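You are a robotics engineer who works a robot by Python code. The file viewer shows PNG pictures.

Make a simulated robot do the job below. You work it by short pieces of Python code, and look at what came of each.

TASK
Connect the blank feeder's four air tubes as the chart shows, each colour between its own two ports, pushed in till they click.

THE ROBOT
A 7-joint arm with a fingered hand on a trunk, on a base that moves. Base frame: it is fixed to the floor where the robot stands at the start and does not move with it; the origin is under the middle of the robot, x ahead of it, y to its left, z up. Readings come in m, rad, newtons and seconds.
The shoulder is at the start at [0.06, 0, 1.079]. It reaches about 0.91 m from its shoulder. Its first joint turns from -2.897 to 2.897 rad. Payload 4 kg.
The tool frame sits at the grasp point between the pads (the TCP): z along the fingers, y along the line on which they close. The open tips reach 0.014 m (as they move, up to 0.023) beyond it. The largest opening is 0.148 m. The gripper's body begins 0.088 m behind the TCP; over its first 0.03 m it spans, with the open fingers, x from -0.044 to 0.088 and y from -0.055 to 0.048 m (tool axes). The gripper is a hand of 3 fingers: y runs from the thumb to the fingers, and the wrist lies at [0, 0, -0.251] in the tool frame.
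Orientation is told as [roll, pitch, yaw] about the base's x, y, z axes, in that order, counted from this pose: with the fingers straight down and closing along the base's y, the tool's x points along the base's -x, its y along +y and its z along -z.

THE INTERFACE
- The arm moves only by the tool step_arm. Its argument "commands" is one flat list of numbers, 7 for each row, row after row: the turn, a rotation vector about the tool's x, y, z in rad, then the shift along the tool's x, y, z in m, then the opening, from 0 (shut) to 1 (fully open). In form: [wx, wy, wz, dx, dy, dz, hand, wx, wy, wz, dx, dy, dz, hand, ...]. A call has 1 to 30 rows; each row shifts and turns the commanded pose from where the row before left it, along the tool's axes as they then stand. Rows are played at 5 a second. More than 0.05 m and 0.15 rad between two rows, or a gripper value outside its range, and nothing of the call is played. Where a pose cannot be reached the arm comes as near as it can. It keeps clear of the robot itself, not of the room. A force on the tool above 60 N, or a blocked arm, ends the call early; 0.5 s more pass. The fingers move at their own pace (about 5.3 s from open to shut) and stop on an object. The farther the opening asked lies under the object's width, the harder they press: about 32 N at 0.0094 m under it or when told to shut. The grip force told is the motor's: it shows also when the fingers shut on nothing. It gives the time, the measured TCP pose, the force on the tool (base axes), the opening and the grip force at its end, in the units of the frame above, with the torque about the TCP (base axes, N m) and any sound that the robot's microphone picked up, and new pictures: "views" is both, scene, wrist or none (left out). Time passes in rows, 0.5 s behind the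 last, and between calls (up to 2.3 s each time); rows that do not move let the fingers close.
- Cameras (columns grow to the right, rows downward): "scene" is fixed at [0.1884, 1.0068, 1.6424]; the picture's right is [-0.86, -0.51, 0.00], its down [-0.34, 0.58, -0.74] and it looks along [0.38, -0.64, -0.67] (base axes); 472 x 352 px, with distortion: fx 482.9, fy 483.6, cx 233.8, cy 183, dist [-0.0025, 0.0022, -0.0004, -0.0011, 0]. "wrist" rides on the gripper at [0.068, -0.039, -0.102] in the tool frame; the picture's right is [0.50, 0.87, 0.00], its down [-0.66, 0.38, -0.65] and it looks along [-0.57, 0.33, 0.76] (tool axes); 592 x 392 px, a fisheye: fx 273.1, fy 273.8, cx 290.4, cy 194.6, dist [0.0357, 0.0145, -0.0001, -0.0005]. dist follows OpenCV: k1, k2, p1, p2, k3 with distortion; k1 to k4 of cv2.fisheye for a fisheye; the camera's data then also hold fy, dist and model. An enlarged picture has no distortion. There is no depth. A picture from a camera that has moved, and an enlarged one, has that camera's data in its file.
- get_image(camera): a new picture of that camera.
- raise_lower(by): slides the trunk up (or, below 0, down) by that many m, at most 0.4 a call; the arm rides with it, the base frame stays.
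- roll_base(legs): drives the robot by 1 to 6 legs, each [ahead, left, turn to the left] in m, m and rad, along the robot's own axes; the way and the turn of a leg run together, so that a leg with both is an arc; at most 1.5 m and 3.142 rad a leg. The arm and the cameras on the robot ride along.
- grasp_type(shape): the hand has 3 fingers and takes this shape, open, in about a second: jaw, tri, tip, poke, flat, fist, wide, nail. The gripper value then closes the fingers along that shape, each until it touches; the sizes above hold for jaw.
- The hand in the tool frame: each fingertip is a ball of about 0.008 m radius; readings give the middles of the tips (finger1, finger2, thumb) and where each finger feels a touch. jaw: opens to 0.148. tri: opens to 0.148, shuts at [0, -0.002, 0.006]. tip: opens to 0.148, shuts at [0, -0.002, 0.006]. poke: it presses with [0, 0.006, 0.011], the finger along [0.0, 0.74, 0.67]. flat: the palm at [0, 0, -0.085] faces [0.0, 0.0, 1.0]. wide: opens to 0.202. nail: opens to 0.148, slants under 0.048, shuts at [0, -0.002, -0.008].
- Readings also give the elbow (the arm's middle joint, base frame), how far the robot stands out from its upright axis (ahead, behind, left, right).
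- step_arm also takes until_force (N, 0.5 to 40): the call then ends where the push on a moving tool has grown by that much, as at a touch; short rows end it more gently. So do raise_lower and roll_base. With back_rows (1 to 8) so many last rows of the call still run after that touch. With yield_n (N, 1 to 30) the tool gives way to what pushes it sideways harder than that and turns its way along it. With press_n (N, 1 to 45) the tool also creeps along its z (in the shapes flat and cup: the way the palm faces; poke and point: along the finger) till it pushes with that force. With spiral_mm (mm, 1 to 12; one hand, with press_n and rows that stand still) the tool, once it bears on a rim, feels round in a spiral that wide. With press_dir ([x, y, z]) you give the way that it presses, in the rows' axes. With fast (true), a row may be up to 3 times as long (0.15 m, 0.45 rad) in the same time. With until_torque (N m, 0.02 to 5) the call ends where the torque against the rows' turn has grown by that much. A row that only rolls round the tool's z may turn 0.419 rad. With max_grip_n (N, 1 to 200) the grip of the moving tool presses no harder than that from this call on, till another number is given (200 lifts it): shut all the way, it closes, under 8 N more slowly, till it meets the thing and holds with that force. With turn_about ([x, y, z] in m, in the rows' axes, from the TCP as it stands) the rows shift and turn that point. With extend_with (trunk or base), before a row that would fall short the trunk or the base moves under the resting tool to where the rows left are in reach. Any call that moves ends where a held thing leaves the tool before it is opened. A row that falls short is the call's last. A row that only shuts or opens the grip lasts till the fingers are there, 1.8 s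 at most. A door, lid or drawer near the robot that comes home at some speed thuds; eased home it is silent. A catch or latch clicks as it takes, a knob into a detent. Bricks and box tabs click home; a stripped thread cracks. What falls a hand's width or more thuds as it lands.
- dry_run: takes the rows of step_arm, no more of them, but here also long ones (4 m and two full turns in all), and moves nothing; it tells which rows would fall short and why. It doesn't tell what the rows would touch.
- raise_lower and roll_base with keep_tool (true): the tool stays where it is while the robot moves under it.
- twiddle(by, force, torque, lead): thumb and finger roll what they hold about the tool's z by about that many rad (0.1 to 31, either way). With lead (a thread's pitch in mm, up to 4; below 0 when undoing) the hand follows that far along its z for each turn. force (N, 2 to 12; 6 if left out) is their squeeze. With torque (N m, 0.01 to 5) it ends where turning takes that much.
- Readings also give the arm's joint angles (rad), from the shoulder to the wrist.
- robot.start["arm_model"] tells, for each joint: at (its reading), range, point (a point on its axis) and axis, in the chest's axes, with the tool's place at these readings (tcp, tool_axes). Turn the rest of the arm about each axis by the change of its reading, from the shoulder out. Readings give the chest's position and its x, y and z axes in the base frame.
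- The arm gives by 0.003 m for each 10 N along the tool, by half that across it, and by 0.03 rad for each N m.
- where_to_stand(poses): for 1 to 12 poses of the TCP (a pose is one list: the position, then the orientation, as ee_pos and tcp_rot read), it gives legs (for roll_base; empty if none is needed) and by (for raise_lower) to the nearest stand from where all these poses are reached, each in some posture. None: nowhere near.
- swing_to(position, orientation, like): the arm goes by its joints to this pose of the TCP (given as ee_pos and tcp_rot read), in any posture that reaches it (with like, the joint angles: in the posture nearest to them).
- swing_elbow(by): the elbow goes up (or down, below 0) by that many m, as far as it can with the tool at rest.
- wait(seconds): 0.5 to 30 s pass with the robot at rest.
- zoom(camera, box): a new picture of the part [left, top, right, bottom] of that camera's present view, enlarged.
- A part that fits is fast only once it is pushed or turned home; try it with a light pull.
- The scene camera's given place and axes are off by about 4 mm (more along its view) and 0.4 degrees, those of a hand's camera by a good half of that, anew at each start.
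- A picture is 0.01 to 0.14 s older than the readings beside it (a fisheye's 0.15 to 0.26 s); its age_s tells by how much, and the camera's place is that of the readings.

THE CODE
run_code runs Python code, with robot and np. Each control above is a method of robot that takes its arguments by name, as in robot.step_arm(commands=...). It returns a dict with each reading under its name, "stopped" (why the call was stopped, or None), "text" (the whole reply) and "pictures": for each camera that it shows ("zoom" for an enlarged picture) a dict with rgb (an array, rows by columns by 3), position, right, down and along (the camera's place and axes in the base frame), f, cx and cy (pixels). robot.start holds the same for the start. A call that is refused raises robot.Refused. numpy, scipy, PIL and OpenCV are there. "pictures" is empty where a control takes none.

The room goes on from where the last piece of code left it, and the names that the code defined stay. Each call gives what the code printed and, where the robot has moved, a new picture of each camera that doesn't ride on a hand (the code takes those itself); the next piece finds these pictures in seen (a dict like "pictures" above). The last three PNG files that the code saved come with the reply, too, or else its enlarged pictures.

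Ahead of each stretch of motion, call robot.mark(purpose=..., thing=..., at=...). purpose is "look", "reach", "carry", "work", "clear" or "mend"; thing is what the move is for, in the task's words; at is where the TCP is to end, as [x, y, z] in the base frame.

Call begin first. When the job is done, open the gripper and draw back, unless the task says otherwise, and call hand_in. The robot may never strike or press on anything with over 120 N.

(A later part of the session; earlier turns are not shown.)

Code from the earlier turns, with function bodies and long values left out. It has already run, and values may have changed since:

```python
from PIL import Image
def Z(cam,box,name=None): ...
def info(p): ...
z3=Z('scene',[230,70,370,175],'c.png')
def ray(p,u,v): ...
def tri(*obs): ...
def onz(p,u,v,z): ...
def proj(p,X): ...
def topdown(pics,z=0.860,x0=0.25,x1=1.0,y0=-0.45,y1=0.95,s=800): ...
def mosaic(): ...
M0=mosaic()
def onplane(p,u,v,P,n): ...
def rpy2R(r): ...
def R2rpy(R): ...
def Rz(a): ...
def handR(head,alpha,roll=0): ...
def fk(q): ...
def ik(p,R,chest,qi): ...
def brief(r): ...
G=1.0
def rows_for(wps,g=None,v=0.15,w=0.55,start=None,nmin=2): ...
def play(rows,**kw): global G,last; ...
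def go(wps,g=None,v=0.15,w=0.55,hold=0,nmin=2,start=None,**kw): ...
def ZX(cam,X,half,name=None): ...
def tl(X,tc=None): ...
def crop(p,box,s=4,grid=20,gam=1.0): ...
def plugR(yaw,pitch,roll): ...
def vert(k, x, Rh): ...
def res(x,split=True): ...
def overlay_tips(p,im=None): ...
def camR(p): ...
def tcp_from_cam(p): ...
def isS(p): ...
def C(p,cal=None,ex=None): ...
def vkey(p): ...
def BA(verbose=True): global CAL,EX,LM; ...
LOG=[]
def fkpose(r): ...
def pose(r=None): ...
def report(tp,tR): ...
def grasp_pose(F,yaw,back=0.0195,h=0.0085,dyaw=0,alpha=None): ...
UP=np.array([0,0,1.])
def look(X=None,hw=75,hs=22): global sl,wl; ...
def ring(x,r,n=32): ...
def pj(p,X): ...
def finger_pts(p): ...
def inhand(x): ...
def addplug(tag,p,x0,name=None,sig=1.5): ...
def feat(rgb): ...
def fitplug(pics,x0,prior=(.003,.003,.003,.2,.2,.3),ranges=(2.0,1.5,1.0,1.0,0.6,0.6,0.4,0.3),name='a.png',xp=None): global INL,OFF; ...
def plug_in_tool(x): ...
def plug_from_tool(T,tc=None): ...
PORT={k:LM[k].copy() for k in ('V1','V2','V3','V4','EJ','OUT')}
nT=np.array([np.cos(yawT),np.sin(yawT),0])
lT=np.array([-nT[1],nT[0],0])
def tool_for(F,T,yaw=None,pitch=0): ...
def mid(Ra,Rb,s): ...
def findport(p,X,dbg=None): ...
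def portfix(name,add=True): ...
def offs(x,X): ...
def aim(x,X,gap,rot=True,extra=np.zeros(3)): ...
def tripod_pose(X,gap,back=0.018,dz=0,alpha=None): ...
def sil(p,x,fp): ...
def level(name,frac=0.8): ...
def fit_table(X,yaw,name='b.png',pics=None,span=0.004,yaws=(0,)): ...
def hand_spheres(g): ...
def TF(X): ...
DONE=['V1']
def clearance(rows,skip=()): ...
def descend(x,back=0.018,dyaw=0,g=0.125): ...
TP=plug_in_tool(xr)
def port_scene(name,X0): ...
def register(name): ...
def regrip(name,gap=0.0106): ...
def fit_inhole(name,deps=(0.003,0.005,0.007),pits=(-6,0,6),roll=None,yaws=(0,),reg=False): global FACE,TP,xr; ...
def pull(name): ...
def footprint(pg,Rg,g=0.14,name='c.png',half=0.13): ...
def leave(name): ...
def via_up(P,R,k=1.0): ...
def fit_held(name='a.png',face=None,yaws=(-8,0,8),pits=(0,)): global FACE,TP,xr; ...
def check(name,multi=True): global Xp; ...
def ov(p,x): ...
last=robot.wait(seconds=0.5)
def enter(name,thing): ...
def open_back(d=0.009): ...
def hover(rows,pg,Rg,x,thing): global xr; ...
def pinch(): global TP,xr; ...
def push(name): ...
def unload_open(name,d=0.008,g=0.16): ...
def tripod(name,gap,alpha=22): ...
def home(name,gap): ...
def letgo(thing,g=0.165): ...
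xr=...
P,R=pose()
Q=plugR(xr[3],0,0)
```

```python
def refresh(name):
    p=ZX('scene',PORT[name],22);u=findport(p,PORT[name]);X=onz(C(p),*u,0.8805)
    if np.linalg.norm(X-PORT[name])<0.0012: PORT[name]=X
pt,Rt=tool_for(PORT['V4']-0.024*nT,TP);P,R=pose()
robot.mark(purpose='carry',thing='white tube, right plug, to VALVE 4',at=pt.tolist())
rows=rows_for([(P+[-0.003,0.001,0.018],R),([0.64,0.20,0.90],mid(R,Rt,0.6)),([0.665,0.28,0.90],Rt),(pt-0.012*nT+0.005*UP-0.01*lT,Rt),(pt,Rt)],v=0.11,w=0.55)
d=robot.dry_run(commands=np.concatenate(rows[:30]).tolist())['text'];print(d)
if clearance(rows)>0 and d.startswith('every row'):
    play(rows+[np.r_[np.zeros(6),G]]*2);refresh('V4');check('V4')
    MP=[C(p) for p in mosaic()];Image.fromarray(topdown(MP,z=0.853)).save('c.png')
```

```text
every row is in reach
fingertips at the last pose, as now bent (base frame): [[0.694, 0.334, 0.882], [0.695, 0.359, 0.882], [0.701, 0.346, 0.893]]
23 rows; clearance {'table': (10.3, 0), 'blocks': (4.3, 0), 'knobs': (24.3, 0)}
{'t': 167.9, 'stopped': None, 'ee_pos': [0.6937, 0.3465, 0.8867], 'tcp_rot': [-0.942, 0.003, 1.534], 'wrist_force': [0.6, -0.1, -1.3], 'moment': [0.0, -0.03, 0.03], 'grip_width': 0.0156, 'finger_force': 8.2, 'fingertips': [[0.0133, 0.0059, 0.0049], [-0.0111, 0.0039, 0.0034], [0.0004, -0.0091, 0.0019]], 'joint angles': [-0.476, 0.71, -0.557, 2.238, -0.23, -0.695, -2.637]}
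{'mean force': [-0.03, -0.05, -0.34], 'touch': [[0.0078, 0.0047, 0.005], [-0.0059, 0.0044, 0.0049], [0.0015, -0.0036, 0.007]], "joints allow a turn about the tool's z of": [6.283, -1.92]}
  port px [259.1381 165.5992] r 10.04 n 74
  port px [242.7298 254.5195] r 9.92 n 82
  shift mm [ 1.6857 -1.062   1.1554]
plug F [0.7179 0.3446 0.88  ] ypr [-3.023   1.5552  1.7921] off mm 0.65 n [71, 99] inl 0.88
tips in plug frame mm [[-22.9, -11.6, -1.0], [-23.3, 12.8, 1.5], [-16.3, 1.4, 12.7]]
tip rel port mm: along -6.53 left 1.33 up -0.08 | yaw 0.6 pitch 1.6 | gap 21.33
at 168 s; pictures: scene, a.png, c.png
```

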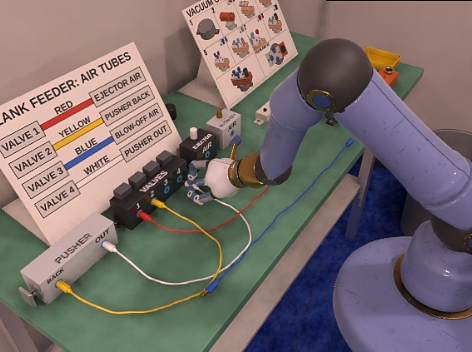

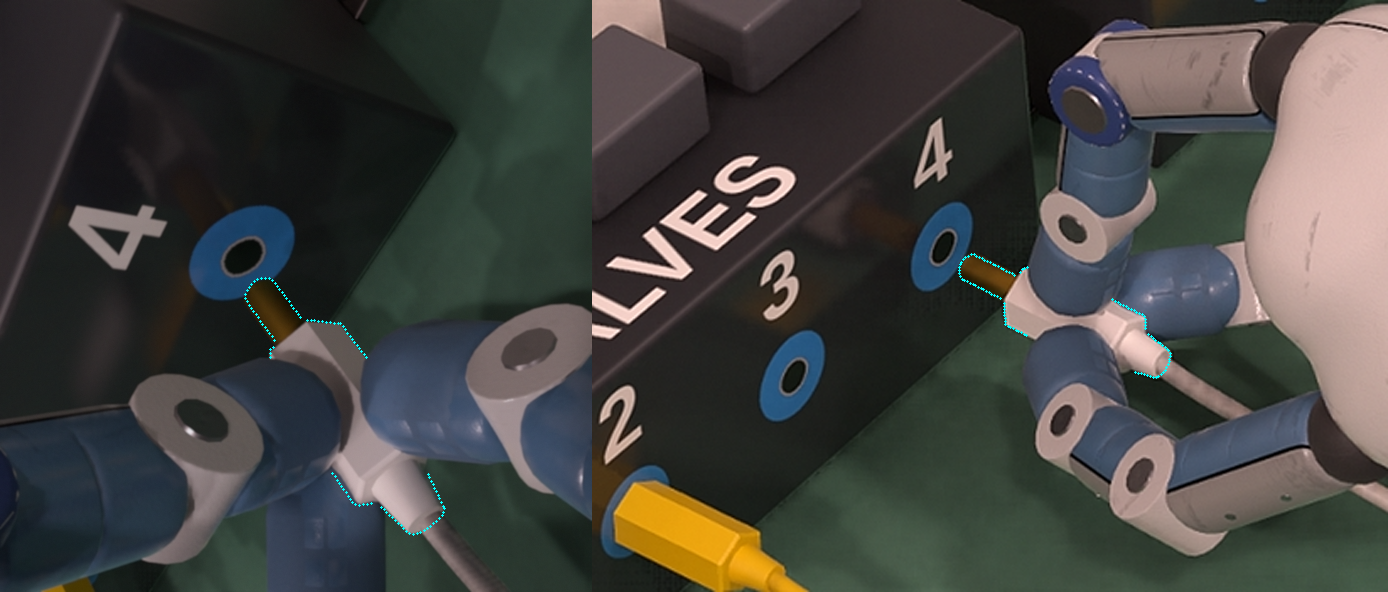

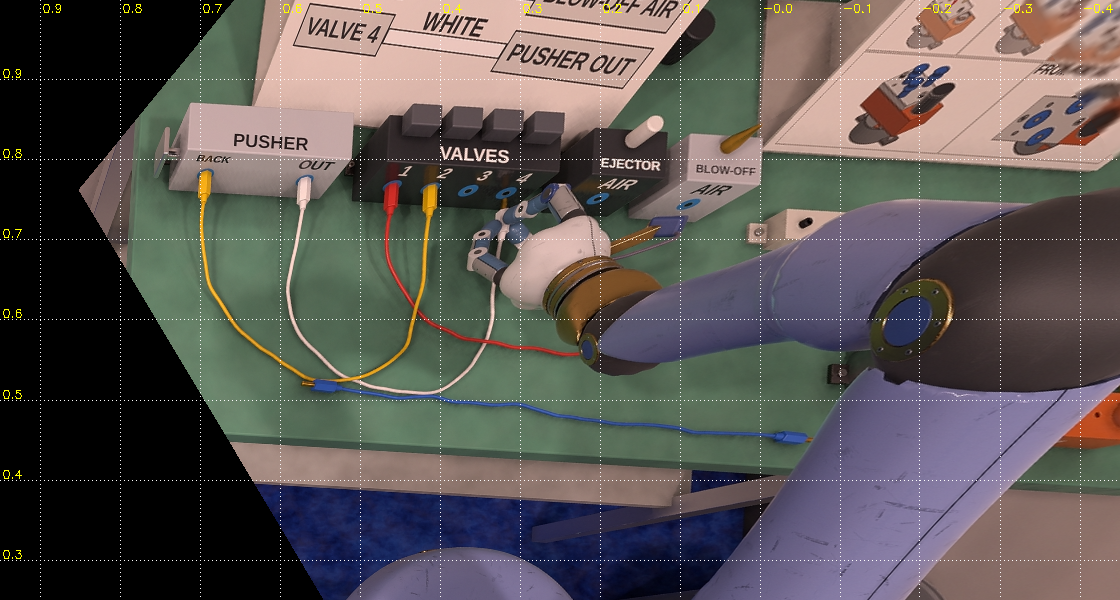

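```python
enter('V4','white tube, right plug, into VALVE 4')
def gap_of(name): return (PORT[name]-xr[:3])@nT
def start_seal(name):
    P,R=pose()
    go([(P+0.009*nT-0.0004*UP,R)],g=0.03,v=0.018,until_force=14,max_grip_n=11)
    fit_inhole(name,deps=(0.005,0.008),pits=(0,))
if gap_of('V4')<0.012: start_seal('V4')
```

```text
{'t': 170.1, 'stopped': None, 'ee_pos': [0.7058, 0.3445, 0.887], 'tcp_rot': [-0.942, 0.005, 1.534], 'wrist_force': [-3.5, 0.1, 0.1], 'moment': [0.01, 0.02, 0.0], 'grip_width': 0.0161, 'finger_force': 7.9, 'fingertips': [[0.0128, 0.0045, 0.0035], [-0.0119, 0.0042, 0.004], [0.0004, -0.0091, 0.0019]], 'joint angles': [-0.459, 0.723, -0.55, 2.196, -0.25, -0.668, -2.621]}
{'touch': [[0.007, 0.0059, 0.0052], [-0.0065, 0.0048, 0.0052], [0.0015, -0.0031, 0.0066]], "joints allow a turn about the tool's z of": [6.283, -1.92]}
  port px [217.37   216.8798] r 9.91 n 79
  shift mm [ 1.271  -1.1256  0.4919]
plug F [0.7282 0.3427 0.8801] ypr [-2.651   1.772  -0.4931] off mm -0.07 n [60, 72] inl 0.94
tips in plug frame mm [[-22.1, -11.2, 2.0], [-21.8, 13.5, 1.9], [-15.2, 1.3, 13.7]]
tip rel port mm: along 3.95 left 0.17 up 0.02 | yaw 1.0 pitch 1.8 | gap 10.84
{'t': 171.2, 'stopped': None, 'ee_pos': [0.7109, 0.3441, 0.8873], 'tcp_rot': [-0.94, 0.003, 1.533], 'wrist_force': [-8.1, 1.5, 0.1], 'moment': [0.03, 0.07, 0.01], 'grip_width': 0.0165, 'finger_force': 10.7, 'fingertips': [[0.0128, 0.0045, 0.0035], [-0.0114, 0.0045, 0.0049], [0.0001, -0.0072, 0.0006]], 'joint angles': [-0.449, 0.73, -0.545, 2.168, -0.262, -0.648, -2.611]}
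{'touch': [[0.007, 0.0062, 0.0048], [-0.0065, 0.0047, 0.0036], [0.0015, -0.0025, 0.0051]], "joints allow a turn about the tool's z of": [6.283, -2.094]}
plug F [0.7331 0.3431 0.8809] ypr [-2.3763  0.4746  5.3   ] off mm -0.16 n [45, 56] inl 0.95
tips in plug frame mm [[-20.7, -12.6, 2.0], [-19.7, 11.6, 1.1], [-16.1, 0.1, 13.1]]
tip rel port mm: along 8.79 left 0.96 up 0.51 | yaw 1.3 pitch 0.5 | gap 6.01
at 171 s; pictures: scene, a.png
```

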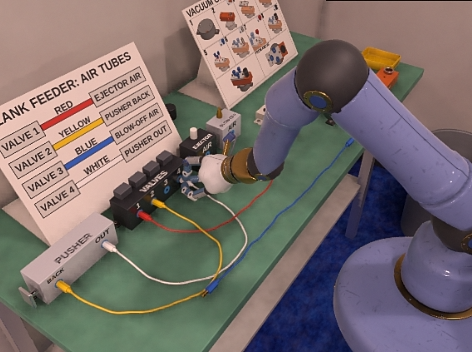

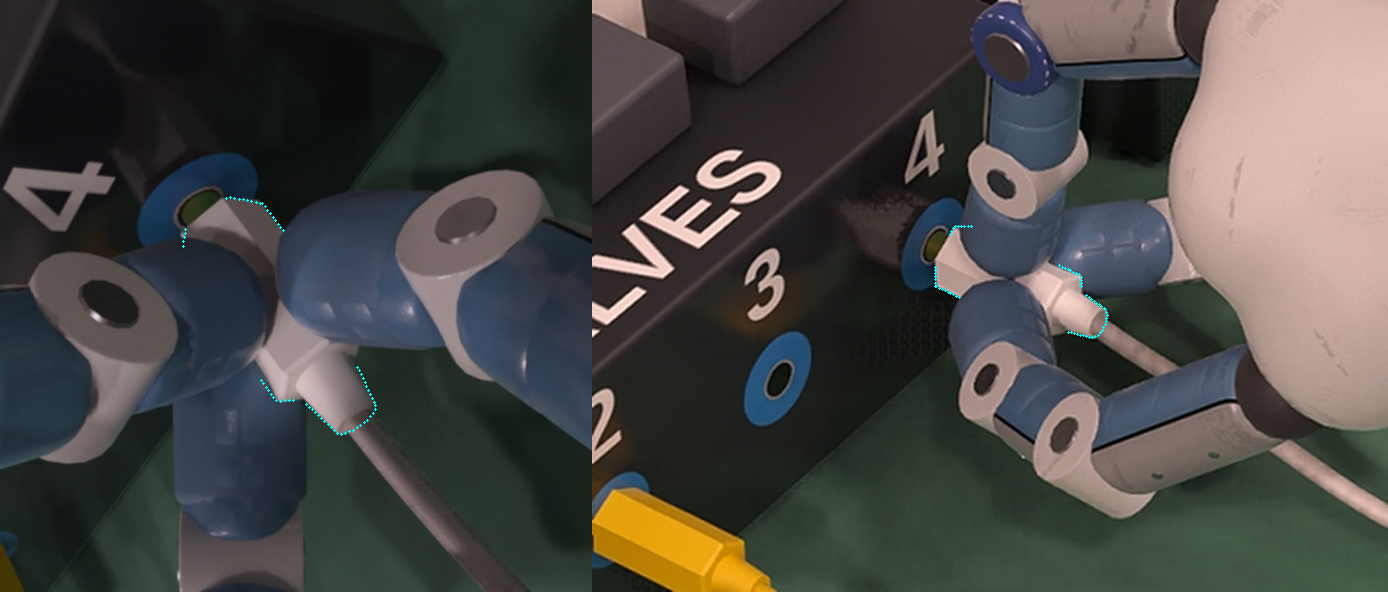

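```python
def finish(name,alpha=28):
    gap=gap_of(name)
    P,R=pose();f=-np.array(last['wrist_force'])@nT;s0=R.T@(-f*0.0005*nT)
    play([np.r_[0,0,0,s0*0.5,G],np.r_[0,0,0,s0*0.5,0.18],np.r_[np.zeros(6),0.18],np.r_[np.zeros(6),0.18]],max_grip_n=3)
    t=last.get('touch')
    if t and any(q is not None and np.hypot(q[0],q[1])<0.014 for q in t[:2]): look();print('still touching');return
    tripod(name,gap,alpha)
    if abs(gap_of(name)-gap)>0.003 or INL<60: print('check');return
    return home(name,gap)
h=finish('V4')
```

```text
{'t': 172.5, 'stopped': None, 'ee_pos': [0.7111, 0.3445, 0.8874], 'tcp_rot': [-0.943, 0.002, 1.533], 'wrist_force': [-0.2, 0.3, 0.0], 'moment': [0.03, 0.01, 0.01], 'grip_width': 0.0254, 'finger_force': 0.2, 'fingertips': [[0.0167, 0.0082, 0.0035], [-0.016, 0.0071, 0.0041], [0.0001, -0.0128, 0.0017]], 'joint angles': [-0.454, 0.73, -0.548, 2.171, -0.257, -0.656, -2.613]}
{'mean force': [-0.51, -0.28, 0.4], "joints allow a turn about the tool's z of": [6.283, -2.094]}
3 rows; clearance {'table': (12.4, 2), 'blocks': (3.1, 0), 'caps': (21.1, 0)}
{'t': 173.6, 'stopped': None, 'ee_pos': [0.7079, 0.3434, 0.884], 'tcp_rot': [-1.082, -0.002, 1.507], 'wrist_force': [-0.1, 0.3, -0.1], 'moment': [-0.01, 0.03, 0.02], 'grip_width': 0.0216, 'finger_force': 0.1, 'fingertips': [[0.016, 0.0099, 0.0057], [-0.0154, 0.0095, 0.0049], [-0.0009, -0.0192, 0.006]], 'joint angles': [-0.503, 0.824, -0.571, 2.231, -0.082, -0.892, -2.656]}
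{"joints allow a turn about the tool's z of": [6.283, -1.92]}
err mm [-0.3997 -1.7776  0.0016] deg [0.1471 0.0081 0.0868] | ee-cam [-1.5282  1.7865 -0.4776] fk-cam [-1.4749  2.2993 -1.8473]
plug F [0.7345 0.3413 0.8787] ypr [-2.8687  1.054  -2.3435] off mm -0.20 n [72, 89] inl 0.93
tips in plug frame mm [[-25.5, -16.3, -5.3], [-25.6, 15.1, -4.5], [-10.9, 0.3, 20.0]]
tip rel port mm: along 10.31 left -0.90 up -1.57 | yaw 0.8 pitch 1.1 | gap 4.49
{'t': 175.2, 'stopped': None, 'ee_pos': [0.7099, 0.3452, 0.8842], 'tcp_rot': [-1.086, -0.003, 1.508], 'wrist_force': [3.2, -0.9, 1.8], 'moment': [-0.01, -0.07, -0.02], 'grip_width': 0.0104, 'finger_force': 25.7, 'fingertips': [[0.0106, 0.0051, 0.0039], [-0.0124, 0.0053, 0.0062], [-0.0002, -0.0101, 0.0048]], 'joint angles': [-0.506, 0.826, -0.572, 2.229, -0.077, -0.894, -2.658]}
{'mean force': [3.56, -0.78, 1.61], 'touch': [[0.006, 0.0047, 0.0056], [-0.0077, 0.0046, 0.0051], [-0.0013, -0.0058, 0.0068]], "joints allow a turn about the tool's z of": [6.283, -1.92]}
{'t': 177.0, 'stopped': None, 'ee_pos': [0.7157, 0.3447, 0.8848], 'tcp_rot': [-1.078, -0.003, 1.509], 'wrist_force': [-18.7, 0.7, 4.0], 'moment': [-0.01, 0.01, 0.02], 'grip_width': 0.0114, 'finger_force': 30.6, 'fingertips': [[0.0103, 0.0056, 0.004], [-0.0117, 0.007, 0.0049], [-0.0006, -0.0095, 0.0042]], 'joint angles': [-0.497, 0.831, -0.572, 2.194, -0.093, -0.859, -2.649]}
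{'touch': [[0.0061, 0.0061, 0.0038], [-0.0072, 0.0063, 0.0044], [-0.001, -0.0047, 0.0063]], "joints allow a turn about the tool's z of": [6.283, -1.92], 'heard': 'snap'}
{'t': 178.4, 'stopped': None, 'ee_pos': [0.7154, 0.3426, 0.8845], 'tcp_rot': [-1.086, -0.004, 1.509], 'wrist_force': [7.3, -0.5, 3.3], 'moment': [0.0, -0.12, 0.01], 'grip_width': 0.0118, 'finger_force': 30.2, 'fingertips': [[0.0109, 0.0038, 0.0048], [-0.0123, 0.0062, 0.0052], [-0.0006, -0.0095, 0.0042]], 'joint angles': [-0.504, 0.833, -0.574, 2.21, -0.082, -0.885, -2.651]}
{'mean force': [7.08, -0.48, 2.01], 'touch': [[0.0058, 0.0036, 0.0043], [-0.007, 0.0057, 0.0051], [0.0008, -0.0053, 0.0057]], "joints allow a turn about the tool's z of": [6.283, -1.92]}
moved mm -0.6640671308417638
plug F [0.7391 0.342  0.8798] ypr [-3.7807  0.244  -0.1691] off mm -0.03 n [43, 44] inl 0.98
tips in plug frame mm [[-20.1, -11.8, -0.7], [-20.9, 11.4, -2.9], [-14.4, -0.3, 11.4]]
tip rel port mm: along 14.86 left -0.08 up -0.59 | yaw -0.1 pitch 0.2 | gap -0.06
at 178 s; pictures: scene, a.png
```

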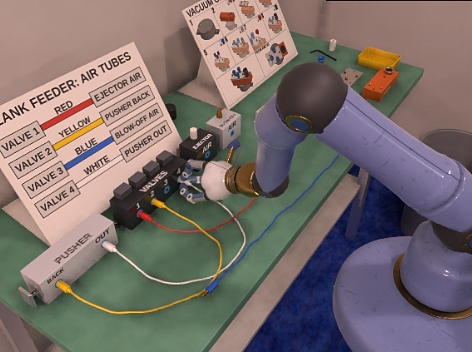

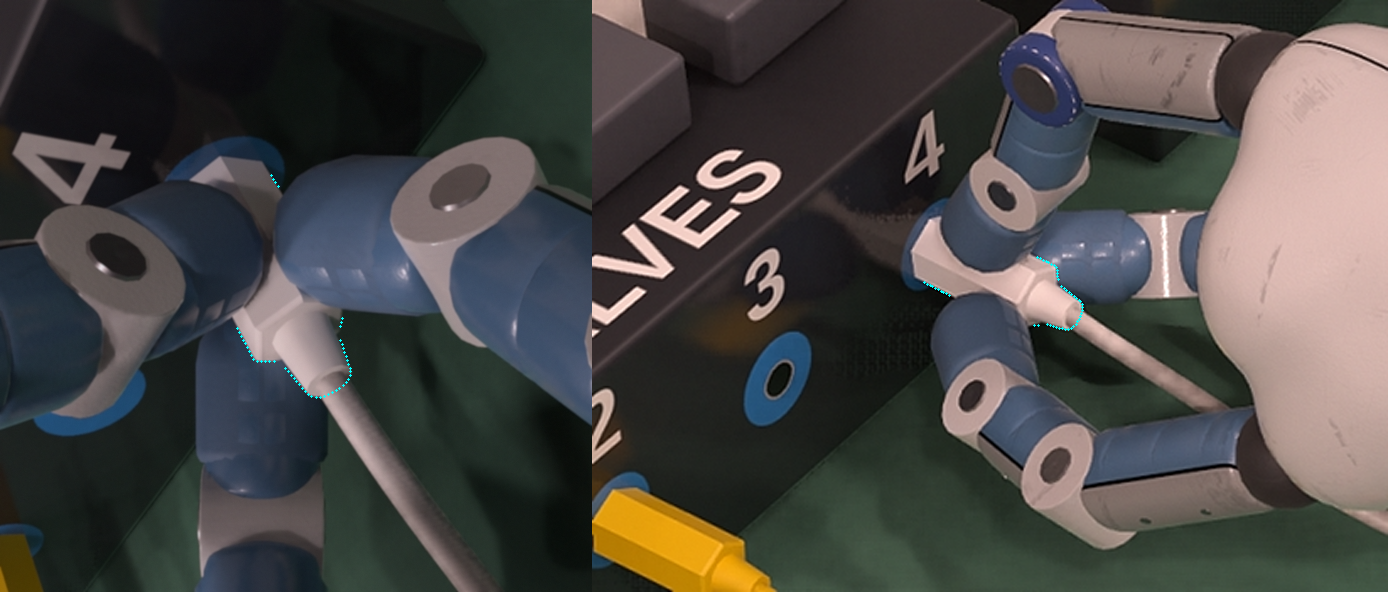

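```python
xg=np.array([0.593,-0.02,0.8573,np.radians(-82),0,0])
pg,Rg=grasp_pose(xg[:2],xg[3],back=0.019,h=0.0095)
if letgo('white tube, right plug'):
    P,R=pose()
    rows=rows_for([via_up(P,R),([0.675,0.27,0.935],mid(R,Rg,0.15)),(pg+[0,0.02,0.05],Rg)],g=0.155,v=0.16,w=0.5)
    clearance(rows);DONE.append('V4');d=robot.dry_run(commands=np.concatenate(rows[:30]).tolist())['text'];print(d)
    if d.startswith('every row'):
        robot.mark(purpose='reach',thing='red tube, right plug',at=pg.tolist())
        play(rows+[np.r_[np.zeros(6),0.155]]);look(xg[:3],100,35)
else: look()
```

```text
{'t': 180.2, 'stopped': None, 'ee_pos': [0.7146, 0.3438, 0.8857], 'tcp_rot': [-1.086, -0.004, 1.509], 'wrist_force': [-0.2, -0.7, 0.3], 'moment': [0.02, -0.02, -0.02], 'grip_width': 0.0246, 'finger_force': 0.0, 'fingertips': [[0.0165, 0.01, 0.0065], [-0.0173, 0.0099, 0.0049], [-0.0005, -0.0192, 0.006]], 'joint angles': [-0.506, 0.831, -0.576, 2.211, -0.082, -0.883, -2.651]}
{'mean force': [0.85, -0.47, 0.06], "joints allow a turn about the tool's z of": [6.283, -1.92]}
18 rows; clearance {'table': (23.3, 0), 'blocks': (4.0, 0), 'caps': (22.0, 0)}
every row is in reach
fingertips at the last pose, as now bent (base frame): [[0.569, 0.019, 0.909], [0.603, 0.024, 0.909], [0.589, 0.004, 0.933]]
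{'t': 184.4, 'stopped': None, 'ee_pos': [0.5873, 0.0201, 0.92], 'tcp_rot': [-0.928, 0.005, 0.14], 'wrist_force': [-0.2, -0.5, 0.8], 'moment': [0.06, 0.01, 0.03], 'grip_width': 0.0244, 'finger_force': 0.1, 'fingertips': [[0.0165, 0.01, 0.0065], [-0.0173, 0.0099, 0.0049], [-0.0005, -0.0192, 0.006]], 'joint angles': [-0.527, 1.182, -1.222, 1.906, 0.665, 0.264, -2.426]}
{"joints allow a turn about the tool's z of": [5.934, -2.094]}
at 184 s; pictures: scene, a.png
```

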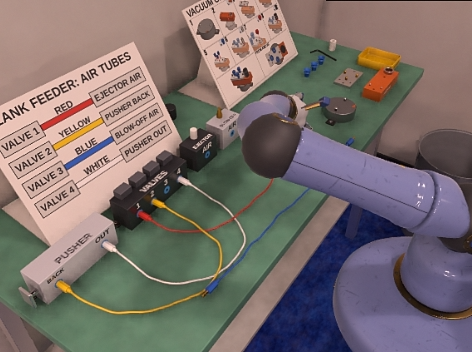

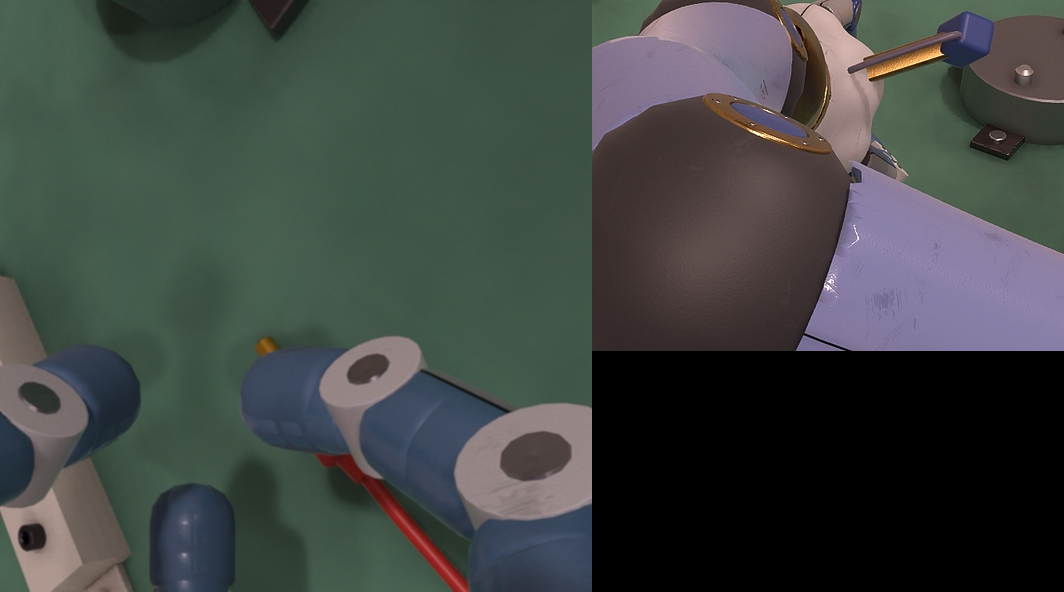

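```python
a=onz(C(wl),264,344,0.8573);b=onz(C(wl),366,477,0.8573);d=a-b;print(a,b,np.linalg.norm(d))
xg=np.r_[a-d/np.linalg.norm(d)*0.0148,np.arctan2(d[1],d[0]),0,0];print(xg)
pg,Rg=grasp_pose(xg[:2],xg[3],back=0.019,h=0.0095)
go([(pg+0.018*UP,Rg)],v=0.05,hold=1);report(pg+0.018*UP,Rg)
look(xg[:3]-0.012*plugR(*xg[3:])[:,0]+0.008*UP,75,24)
def avgcam():
    a,b,c=LOG[-1];wl['position']=wl['position']+((a[0]+b[0]+c[0])/3+[0.0007,-0.0003,0.0004]-b[0]);wl['tcp']=tcp_from_cam(wl)
avgcam();xr=fitplug([wl],xg,prior=(.003,.003,.0002,.1,.01,.2),ranges=(3,2.5,2,1.5,1,1,.6,.4,.3));inhand(xr)
```

```text
[ 0.5961 -0.0199  0.8573] [0.5917 0.0281 0.8573] 0.048209396195876206
[ 0.5948 -0.0052  0.8573 -1.4795  0.      0.    ]
{'t': 185.6, 'stopped': None, 'ee_pos': [0.5916, 0.0134, 0.8879], 'tcp_rot': [-0.927, 0.006, 0.09], 'wrist_force': [-1.2, 0.2, 0.8], 'moment': [0.02, 0.03, 0.01], 'grip_width': 0.0244, 'finger_force': 0.0, 'fingertips': [[0.0165, 0.01, 0.0065], [-0.0173, 0.0099, 0.0049], [-0.0005, -0.0192, 0.006]], 'joint angles': [-0.492, 1.288, -1.199, 1.834, 0.682, 0.302, -2.335]}
{"joints allow a turn about the tool's z of": [5.76, -2.269]}
err mm [-0.292  -0.4595  1.1283] deg [-0.2077  0.3473  0.0038] | ee-cam [-1.6526 -0.2002 -0.4934] fk-cam [-2.3075 -0.3381 -1.7702]
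plug F [ 0.5937 -0.0058  0.8572] ypr [-83.5746  -1.0624   0.2769] off mm 0.00 n [103] inl 1.00
tips in plug frame mm [[-20.8, -15.4, 18.9], [-21.4, 18.4, 19.7], [-3.8, 1.4, 42.8]]
at 186 s; pictures: scene, a.png
```

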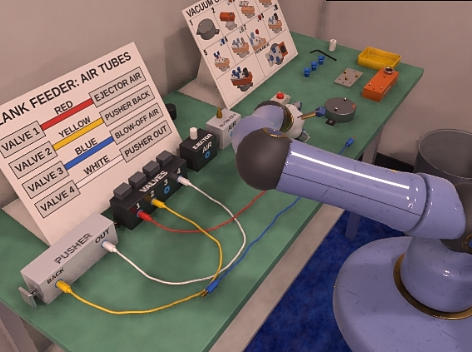

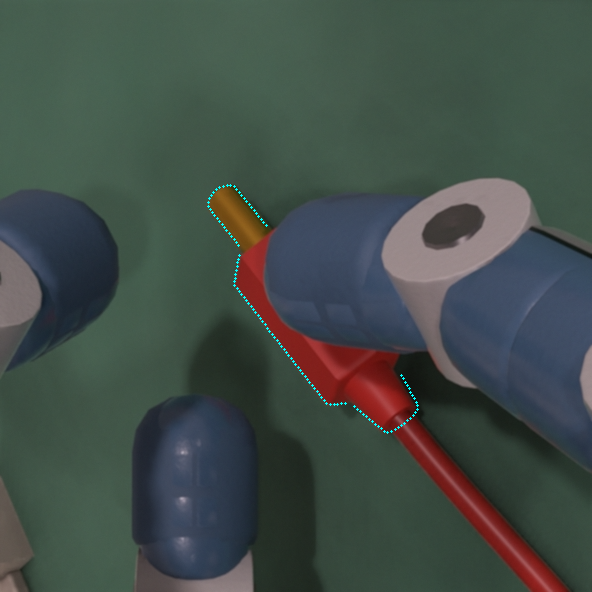

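```python
_fitplug=fitplug;USE_SCENE=False
def fitplug(pics,*a,**k): return _fitplug(pics if USE_SCENE else pics[:1],*a,**k)
descend(xr,0.019,0,g=0.128);pinch()
```

```text
{'t': 188.5, 'stopped': "stopped in row 10: the force on the tool changed by as much as was asked; the commanded pose now lies on the row's line, as far along as the tool got", 'ee_pos': [0.5909, 0.0131, 0.8688], 'tcp_rot': [-0.925, -0.007, 0.107], 'wrist_force': [0.6, 0.1, 3.6], 'moment': [-0.01, -0.02, -0.02], 'grip_width': 0.0193, 'finger_force': 0.2, 'fingertips': [[0.0154, 0.008, 0.006], [-0.0153, 0.0079, 0.0065], [-0.0002, -0.0171, 0.005]], 'joint angles': [-0.475, 1.293, -1.148, 1.845, 0.691, 0.237, -2.332]}
{'touch': [[0.0182, 0.0154, 0.0107], [-0.0185, 0.0153, 0.0111], None], "joints allow a turn about the tool's z of": [5.76, -2.269], 'stopped in row 10': "the force on the tool changed by as much as was asked; the commanded pose now lies on the row's line, as far along as the tool got"}
err mm [-0.7778  0.1689 -0.255 ] deg [-0.0345 -0.3261 -0.2529] | ee-cam [ 0.0923 -1.243  -0.0686] fk-cam [ 0.1011 -0.5367 -0.8806]
plug F [ 0.5931 -0.0061  0.8581] ypr [-83.7372  -0.0599   1.4553] off mm 0.00 n [120] inl 0.99
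tips in plug frame mm [[-20.2, -15.4, 0.7], [-19.7, 15.3, 0.6], [-5.9, 0.1, 21.4]]
{'t': 189.7, 'stopped': None, 'ee_pos': [0.5908, 0.0131, 0.8681], 'tcp_rot': [-0.925, -0.005, 0.107], 'wrist_force': [0.6, 0.2, -0.5], 'moment': [0.03, 0.02, 0.0], 'grip_width': 0.0152, 'finger_force': 8.0, 'fingertips': [[0.0119, 0.0042, 0.0043], [-0.0131, 0.0041, 0.0043], [-0.0002, -0.0082, 0.0032]], 'joint angles': [-0.473, 1.293, -1.147, 1.845, 0.691, 0.237, -2.332]}
{'mean force': [0.0, -0.38, 1.44], 'touch': [[0.0063, 0.0054, 0.0053], [-0.0069, 0.0048, 0.0049], [-0.0004, -0.0042, 0.0077]], "joints allow a turn about the tool's z of": [5.76, -2.269]}
plug F [ 0.5948 -0.0078  0.8597] ypr [-83.1846   0.0929   1.3931] off mm 0.00 n [82] inl 0.99
tips in plug frame mm [[-20.7, -12.8, 2.2], [-20.4, 12.2, 2.4], [-14.0, -0.8, 12.8]]
at 190 s; pictures: scene, b.png, a.png
```

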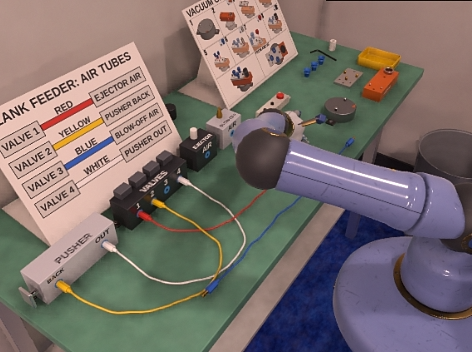

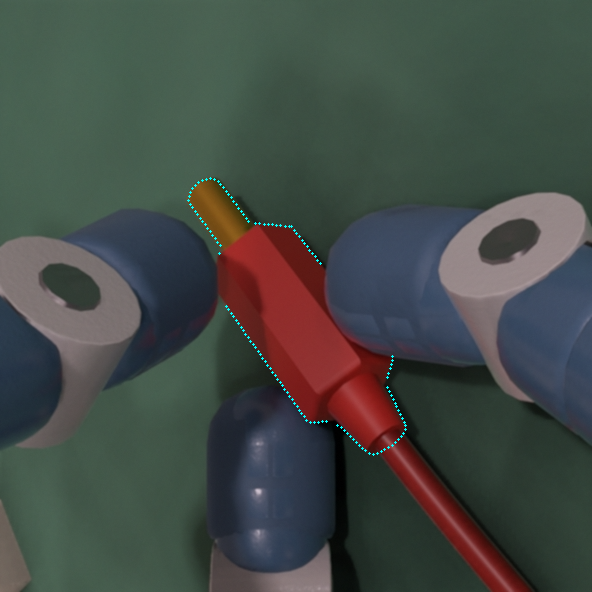

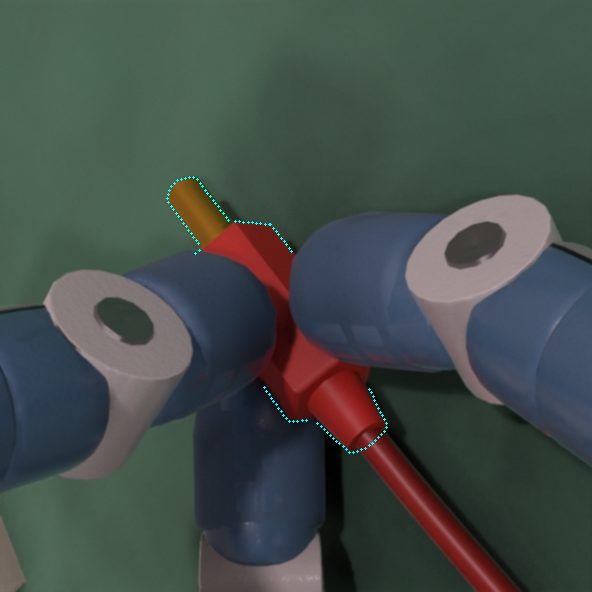

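```python
refresh('EJ');USE_SCENE=True
pt,Rt=tool_for(PORT['EJ']-0.025*nT,TP);P,R=pose()
robot.mark(purpose='carry',thing='red tube, right plug, to EJECTOR AIR',at=pt.tolist())
rows=rows_for([(P+[0.002,0.002,0.018],R),([0.645,0.07,0.90],mid(R,Rt,0.55)),([0.675,0.17,0.90],Rt),(pt-0.010*nT+0.005*UP-0.01*lT,Rt),(pt,Rt)],v=0.11,w=0.55)
d=robot.dry_run(commands=np.concatenate(rows[:30]).tolist())['text'];print(d)
if clearance(rows)>0 and d.startswith('every row'):
    play(rows+[np.r_[np.zeros(6),G]]*2);check('EJ')
```

```text
port px [258.6514 172.178 ] r 10.10 n 56
every row is in reach
fingertips at the last pose, as now bent (base frame): [[0.684, 0.222, 0.883], [0.686, 0.247, 0.883], [0.692, 0.234, 0.894]]
20 rows; clearance {'table': (8.9, 0)}
{'t': 194.3, 'stopped': None, 'ee_pos': [0.6855, 0.2339, 0.8874], 'tcp_rot': [-0.924, 0.0, 1.498], 'wrist_force': [0.2, 0.2, 0.0], 'moment': [-0.02, 0.02, -0.02], 'grip_width': 0.015, 'finger_force': 8.0, 'fingertips': [[0.0121, 0.0056, 0.0043], [-0.0122, 0.0056, 0.0051], [-0.0002, -0.0082, 0.0032]], 'joint angles': [-0.035, 0.66, -0.393, 2.201, -0.489, -0.7, -2.686]}
{'mean force': [0.44, -0.1, -0.17], 'touch': [[0.0072, 0.0047, 0.006], [-0.0077, 0.0063, 0.0047], [-0.0004, -0.0032, 0.007]], "joints allow a turn about the tool's z of": [6.283, -1.92]}
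  port px [230.8059 243.2768] r 9.90 n 90
  shift mm [-0.5805  0.0226 -0.6224]
plug F [0.7069 0.2329 0.8802] ypr [-4.5776 -0.5502  1.2997] off mm -0.15 n [68, 99] inl 0.89
tips in plug frame mm [[-21.1, -13.0, 2.0], [-20.6, 11.3, 1.5], [-13.9, -0.6, 13.7]]
tip rel port mm: along -10.55 left -0.72 up -0.48 | yaw -0.9 pitch -0.6 | gap 25.34
at 194 s; pictures: scene, a.png
```

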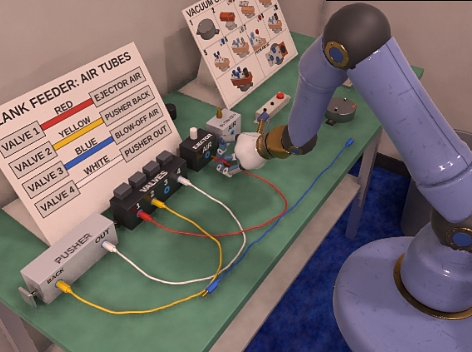

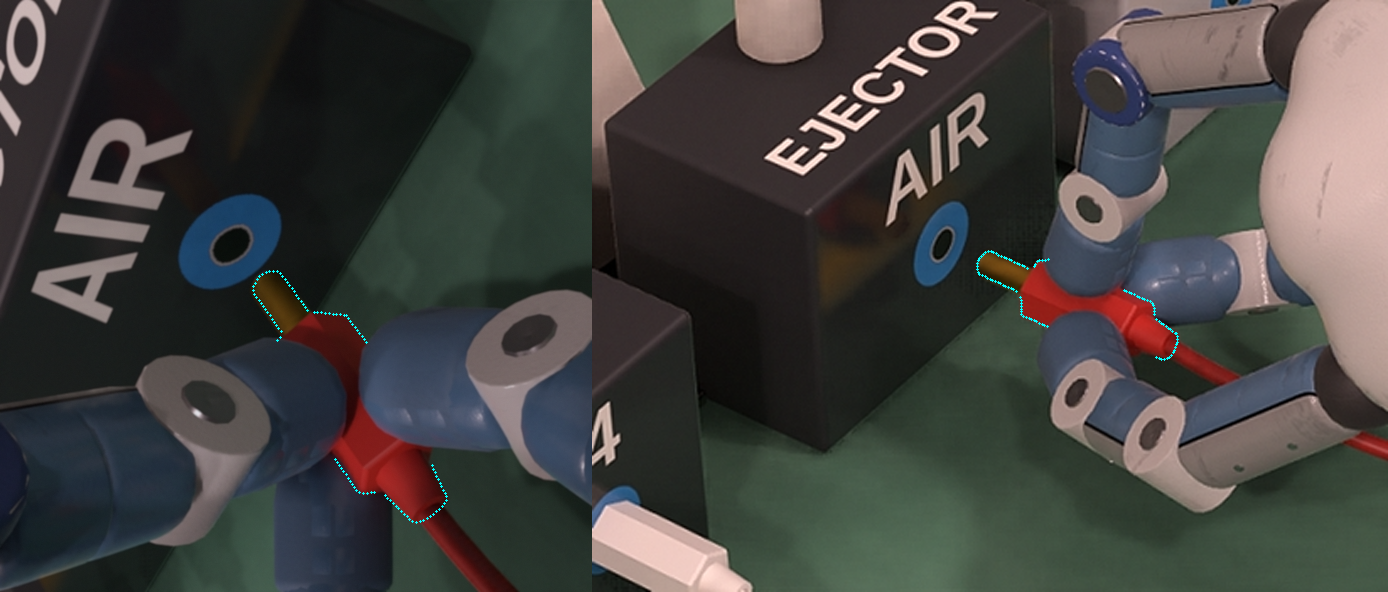

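```python
enter('EJ','red tube, right plug, into EJECTOR AIR')
if gap_of('EJ')<0.012:
    start_seal('EJ')
    if gap_of('EJ')<0.008: h=finish('EJ')
```

```text
{'t': 197.4, 'stopped': "stopped in row 12: the force on the tool changed by as much as was asked; the commanded pose now lies on the row's line, as far along as the tool got", 'ee_pos': [0.6992, 0.2353, 0.8889], 'tcp_rot': [-0.924, 0.0, 1.496], 'wrist_force': [-0.9, -0.8, 0.2], 'moment': [-0.01, 0.0, -0.06], 'grip_width': 0.0153, 'finger_force': 8.3, 'fingertips': [[0.0118, 0.0038, 0.004], [-0.0134, 0.0048, 0.0037], [-0.0002, -0.0082, 0.0032]], 'joint angles': [-0.035, 0.677, -0.384, 2.149, -0.496, -0.667, -2.663]}
{'touch': [[0.0056, 0.005, 0.0051], [-0.0072, 0.005, 0.0051], [-0.0007, -0.0031, 0.0068]], "joints allow a turn about the tool's z of": [6.283, -1.92], 'stopped in row 12': "the force on the tool changed by as much as was asked; the commanded pose now lies on the row's line, as far along as the tool got"}
  port px [201.5726 195.3945] r 9.64 n 77
  shift mm [-1.2355  1.4222 -0.2922]
plug F [0.7222 0.233  0.8807] ypr [-5.4335 -0.926   0.1035] off mm -0.34 n [50, 70] inl 0.92
tips in plug frame mm [[-19.9, -13.0, 3.0], [-21.3, 12.2, 2.3], [-13.7, -0.8, 13.1]]
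tip rel port mm: along 4.69 left 0.16 up -0.02 | yaw -1.8 pitch -0.9 | gap 10.10
{'t': 198.3, 'stopped': None, 'ee_pos': [0.7051, 0.2341, 0.8887], 'tcp_rot': [-0.918, 0.001, 1.497], 'wrist_force': [-6.9, 0.2, 0.2], 'moment': [0.01, -0.02, 0.04], 'grip_width': 0.0152, 'finger_force': 10.9, 'fingertips': [[0.0118, 0.0038, 0.004], [-0.0128, 0.0053, 0.0045], [0.0004, -0.0068, 0.0022]], 'joint angles': [-0.03, 0.686, -0.379, 2.122, -0.506, -0.646, -2.649]}
{'touch': [[0.0054, 0.0043, 0.0045], [-0.0073, 0.0058, 0.0047], [0.0001, -0.0018, 0.0062]], "joints allow a turn about the tool's z of": [6.283, -1.92]}
plug F [0.7268 0.2324 0.8802] ypr [-3.6284 -2.4152  1.9179] off mm 0.26 n [42, 56] inl 0.90
tips in plug frame mm [[-20.0, -11.9, 2.6], [-20.2, 12.7, 1.1], [-15.3, -0.5, 12.4]]
tip rel port mm: along 9.36 left 0.24 up -0.88 | yaw 0.0 pitch -2.4 | gap 5.43
{'t': 199.5, 'stopped': None, 'ee_pos': [0.7054, 0.2342, 0.8881], 'tcp_rot': [-0.922, 0.002, 1.497], 'wrist_force': [0.1, -0.1, -0.1], 'moment': [-0.01, -0.01, -0.02], 'grip_width': 0.0248, 'finger_force': 0.0, 'fingertips': [[0.0174, 0.0069, 0.0053], [-0.017, 0.0067, 0.0049], [-0.0001, -0.013, 0.0019]], 'joint angles': [-0.033, 0.686, -0.382, 2.126, -0.501, -0.654, -2.653]}
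{'mean force': [-0.79, -0.09, 0.05], "joints allow a turn about the tool's z of": [6.283, -1.92]}
3 rows; clearance {'table': (12.4, 2), 'blocks': (2.2, 0), 'knobs': (22.2, 0)}
{'t': 200.5, 'stopped': None, 'ee_pos': [0.7023, 0.234, 0.8849], 'tcp_rot': [-1.081, -0.004, 1.504], 'wrist_force': [0.5, -0.6, -0.1], 'moment': [0.01, 0.02, 0.01], 'grip_width': 0.0217, 'finger_force': 0.0, 'fingertips': [[0.0165, 0.0105, 0.0057], [-0.0158, 0.0098, 0.0066], [-0.0005, -0.0197, 0.0061]], 'joint angles': [-0.042, 0.777, -0.403, 2.19, -0.363, -0.948, -2.754]}
{"joints allow a turn about the tool's z of": [6.283, -1.745]}
err mm [-0.3403  0.1544  0.7359] deg [ 0.1862 -0.0017 -0.0902] | ee-cam [-0.5842  0.3246 -0.2292] fk-cam [-0.5807  0.3336 -0.9093]
plug F [0.7259 0.232  0.8794] ypr [-4.37    1.4323 -1.6327] off mm -1.36 n [102, 104] inl 0.81
tips in plug frame mm [[-23.1, -16.5, -5.8], [-22.3, 15.9, -5.5], [-8.1, 0.6, 20.4]]
tip rel port mm: along 8.46 left -0.35 up -0.75 | yaw -0.7 pitch 1.4 | gap 6.33
{'t': 202.1, 'stopped': None, 'ee_pos': [0.7036, 0.233, 0.8849], 'tcp_rot': [-1.087, -0.003, 1.504], 'wrist_force': [2.6, -1.0, 1.8], 'moment': [0.01, -0.08, -0.04], 'grip_width': 0.0122, 'finger_force': 26.0, 'fingertips': [[0.0109, 0.0055, 0.0049], [-0.0119, 0.0054, 0.0051], [-0.0003, -0.0099, 0.0036]], 'joint angles': [-0.082, 0.792, -0.45, 2.187, -0.367, -0.963, -2.717]}
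{'mean force': [2.53, -0.77, 1.23], 'touch': [[0.0062, 0.0051, 0.0041], [-0.0069, 0.0051, 0.0042], [-0.0011, -0.0043, 0.0054]], "joints allow a turn about the tool's z of": [6.283, -1.745]}
{'t': 203.7, 'stopped': None, 'ee_pos': [0.7124, 0.2323, 0.8861], 'tcp_rot': [-1.075, -0.003, 1.502], 'wrist_force': [-15.5, -0.6, 1.4], 'moment': [-0.01, 0.02, 0.02], 'grip_width': 0.0125, 'finger_force': 30.0, 'fingertips': [[0.0115, 0.0062, 0.004], [-0.0108, 0.0077, 0.0047], [-0.0002, -0.0084, 0.0029]], 'joint angles': [-0.084, 0.798, -0.449, 2.154, -0.374, -0.927, -2.702]}
{'touch': [[0.005, 0.0062, 0.0042], [-0.0071, 0.007, 0.0045], [-0.0006, -0.0033, 0.0059]], "joints allow a turn about the tool's z of": [6.283, -1.745], 'heard': 'snap'}
{'t': 205.2, 'stopped': None, 'ee_pos': [0.7093, 0.2331, 0.8854], 'tcp_rot': [-1.087, -0.002, 1.504], 'wrist_force': [4.9, -1.9, 0.1], 'moment': [-0.02, -0.08, -0.01], 'grip_width': 0.012, 'finger_force': 30.0, 'fingertips': [[0.0114, 0.0064, 0.0049], [-0.0108, 0.0077, 0.0047], [0.0003, -0.0086, 0.0045]], 'joint angles': [-0.086, 0.798, -0.452, 2.168, -0.367, -0.949, -2.709]}
{'mean force': [5.14, -1.1, -0.02], 'touch': [[0.0067, 0.0044, 0.004], [-0.007, 0.0062, 0.0034], [-0.0009, -0.0058, 0.0055]], "joints allow a turn about the tool's z of": [6.283, -1.745]}
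moved mm -1.8718942128689715
plug F [0.7321 0.2318 0.8795] ypr [-3.596  -1.1746 -1.9843] off mm -0.54 n [48, 43] inl 0.91
tips in plug frame mm [[-20.7, -12.2, -2.1], [-21.4, 10.0, -3.1], [-14.3, -1.1, 11.5]]
tip rel port mm: along 14.69 left 0.08 up -1.33 | yaw 0.1 pitch -1.2 | gap 0.11
at 205 s; pictures: scene, a.png
```

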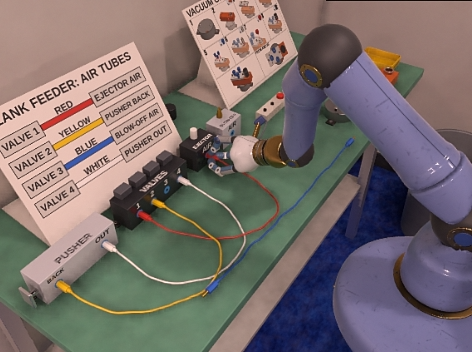

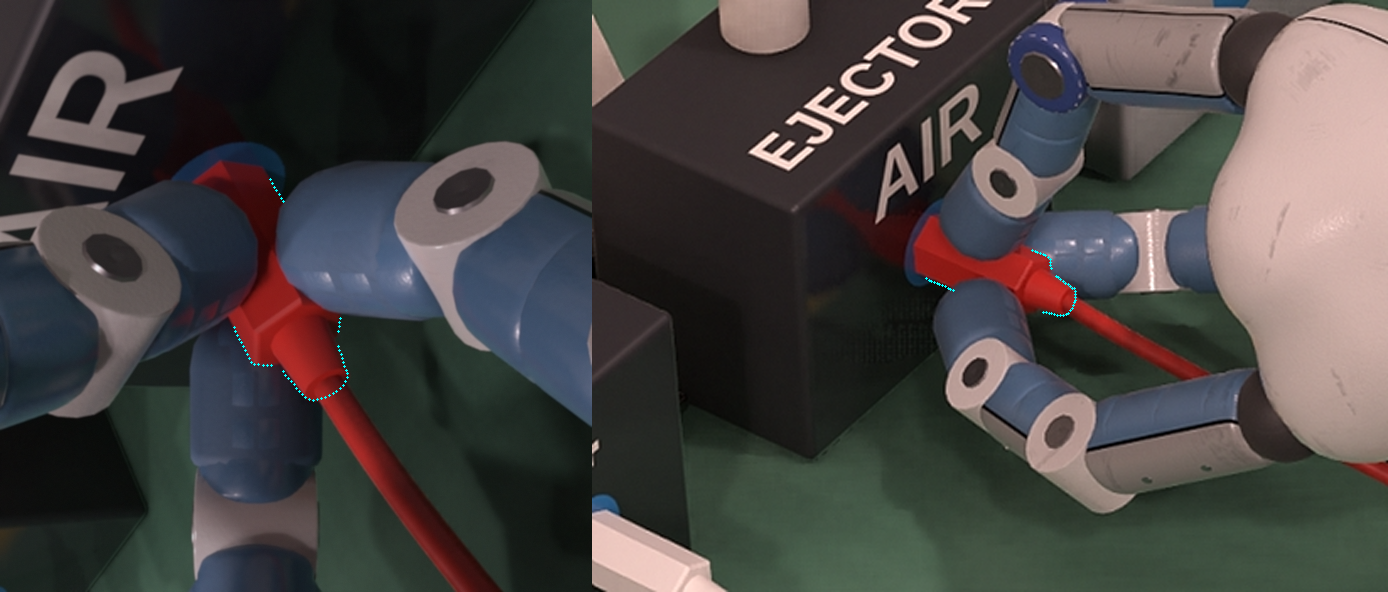

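```python
MP=[C(p) for p in mosaic()]
xb=fit_table([0.517,0.561],np.radians(84),yaws=(-0.08,0.08),name='a.png')
pg,Rg=grasp_pose(xb[:2],xb[3],back=0.0185,h=0.0095);footprint(pg,Rg)
xbr=fit_table([0.451,-0.044],np.radians(-95),yaws=(-0.05,0.05))
zb=C(M0[1+3*1+0]);print(proj(zb,PORT['EJ']-0.11*lT))
X0=onplane(C(z3),9,211,PORT['EJ'],nT);print(X0);X0[2]=0.8805
for p in M0[1:]:
    u=proj(C(p),X0)
    if 30<u[0]<440 and 30<u[1]<320: PORT['BO']=onz(C(p),*findport(p,X0),0.8805);print(PORT['BO'],TF(PORT['BO']))
```

```text
plug F [0.517  0.5613 0.8573] ypr [82.955  -0.0167 -8.4898] off mm 0.00 n [170] inl 0.94
plug F [ 0.4501 -0.0443  0.8573] ypr [-96.2226   0.0669   0.9976] off mm 0.00 n [134] inl 0.99
[359.5825 242.7563]
[0.7252 0.1225 0.8805]
  port px [358.9124 242.6947] r 9.21 n 35
[0.7258 0.1222 0.8805] [ 0.0006 -0.3582  0.0305]
  port px [ 36.7903 242.8322] r 9.34 n 35
[0.7257 0.1223 0.8805] [ 0.0005 -0.3581  0.0305]
at 205 s; pictures: a.png, c.png, b.png
```

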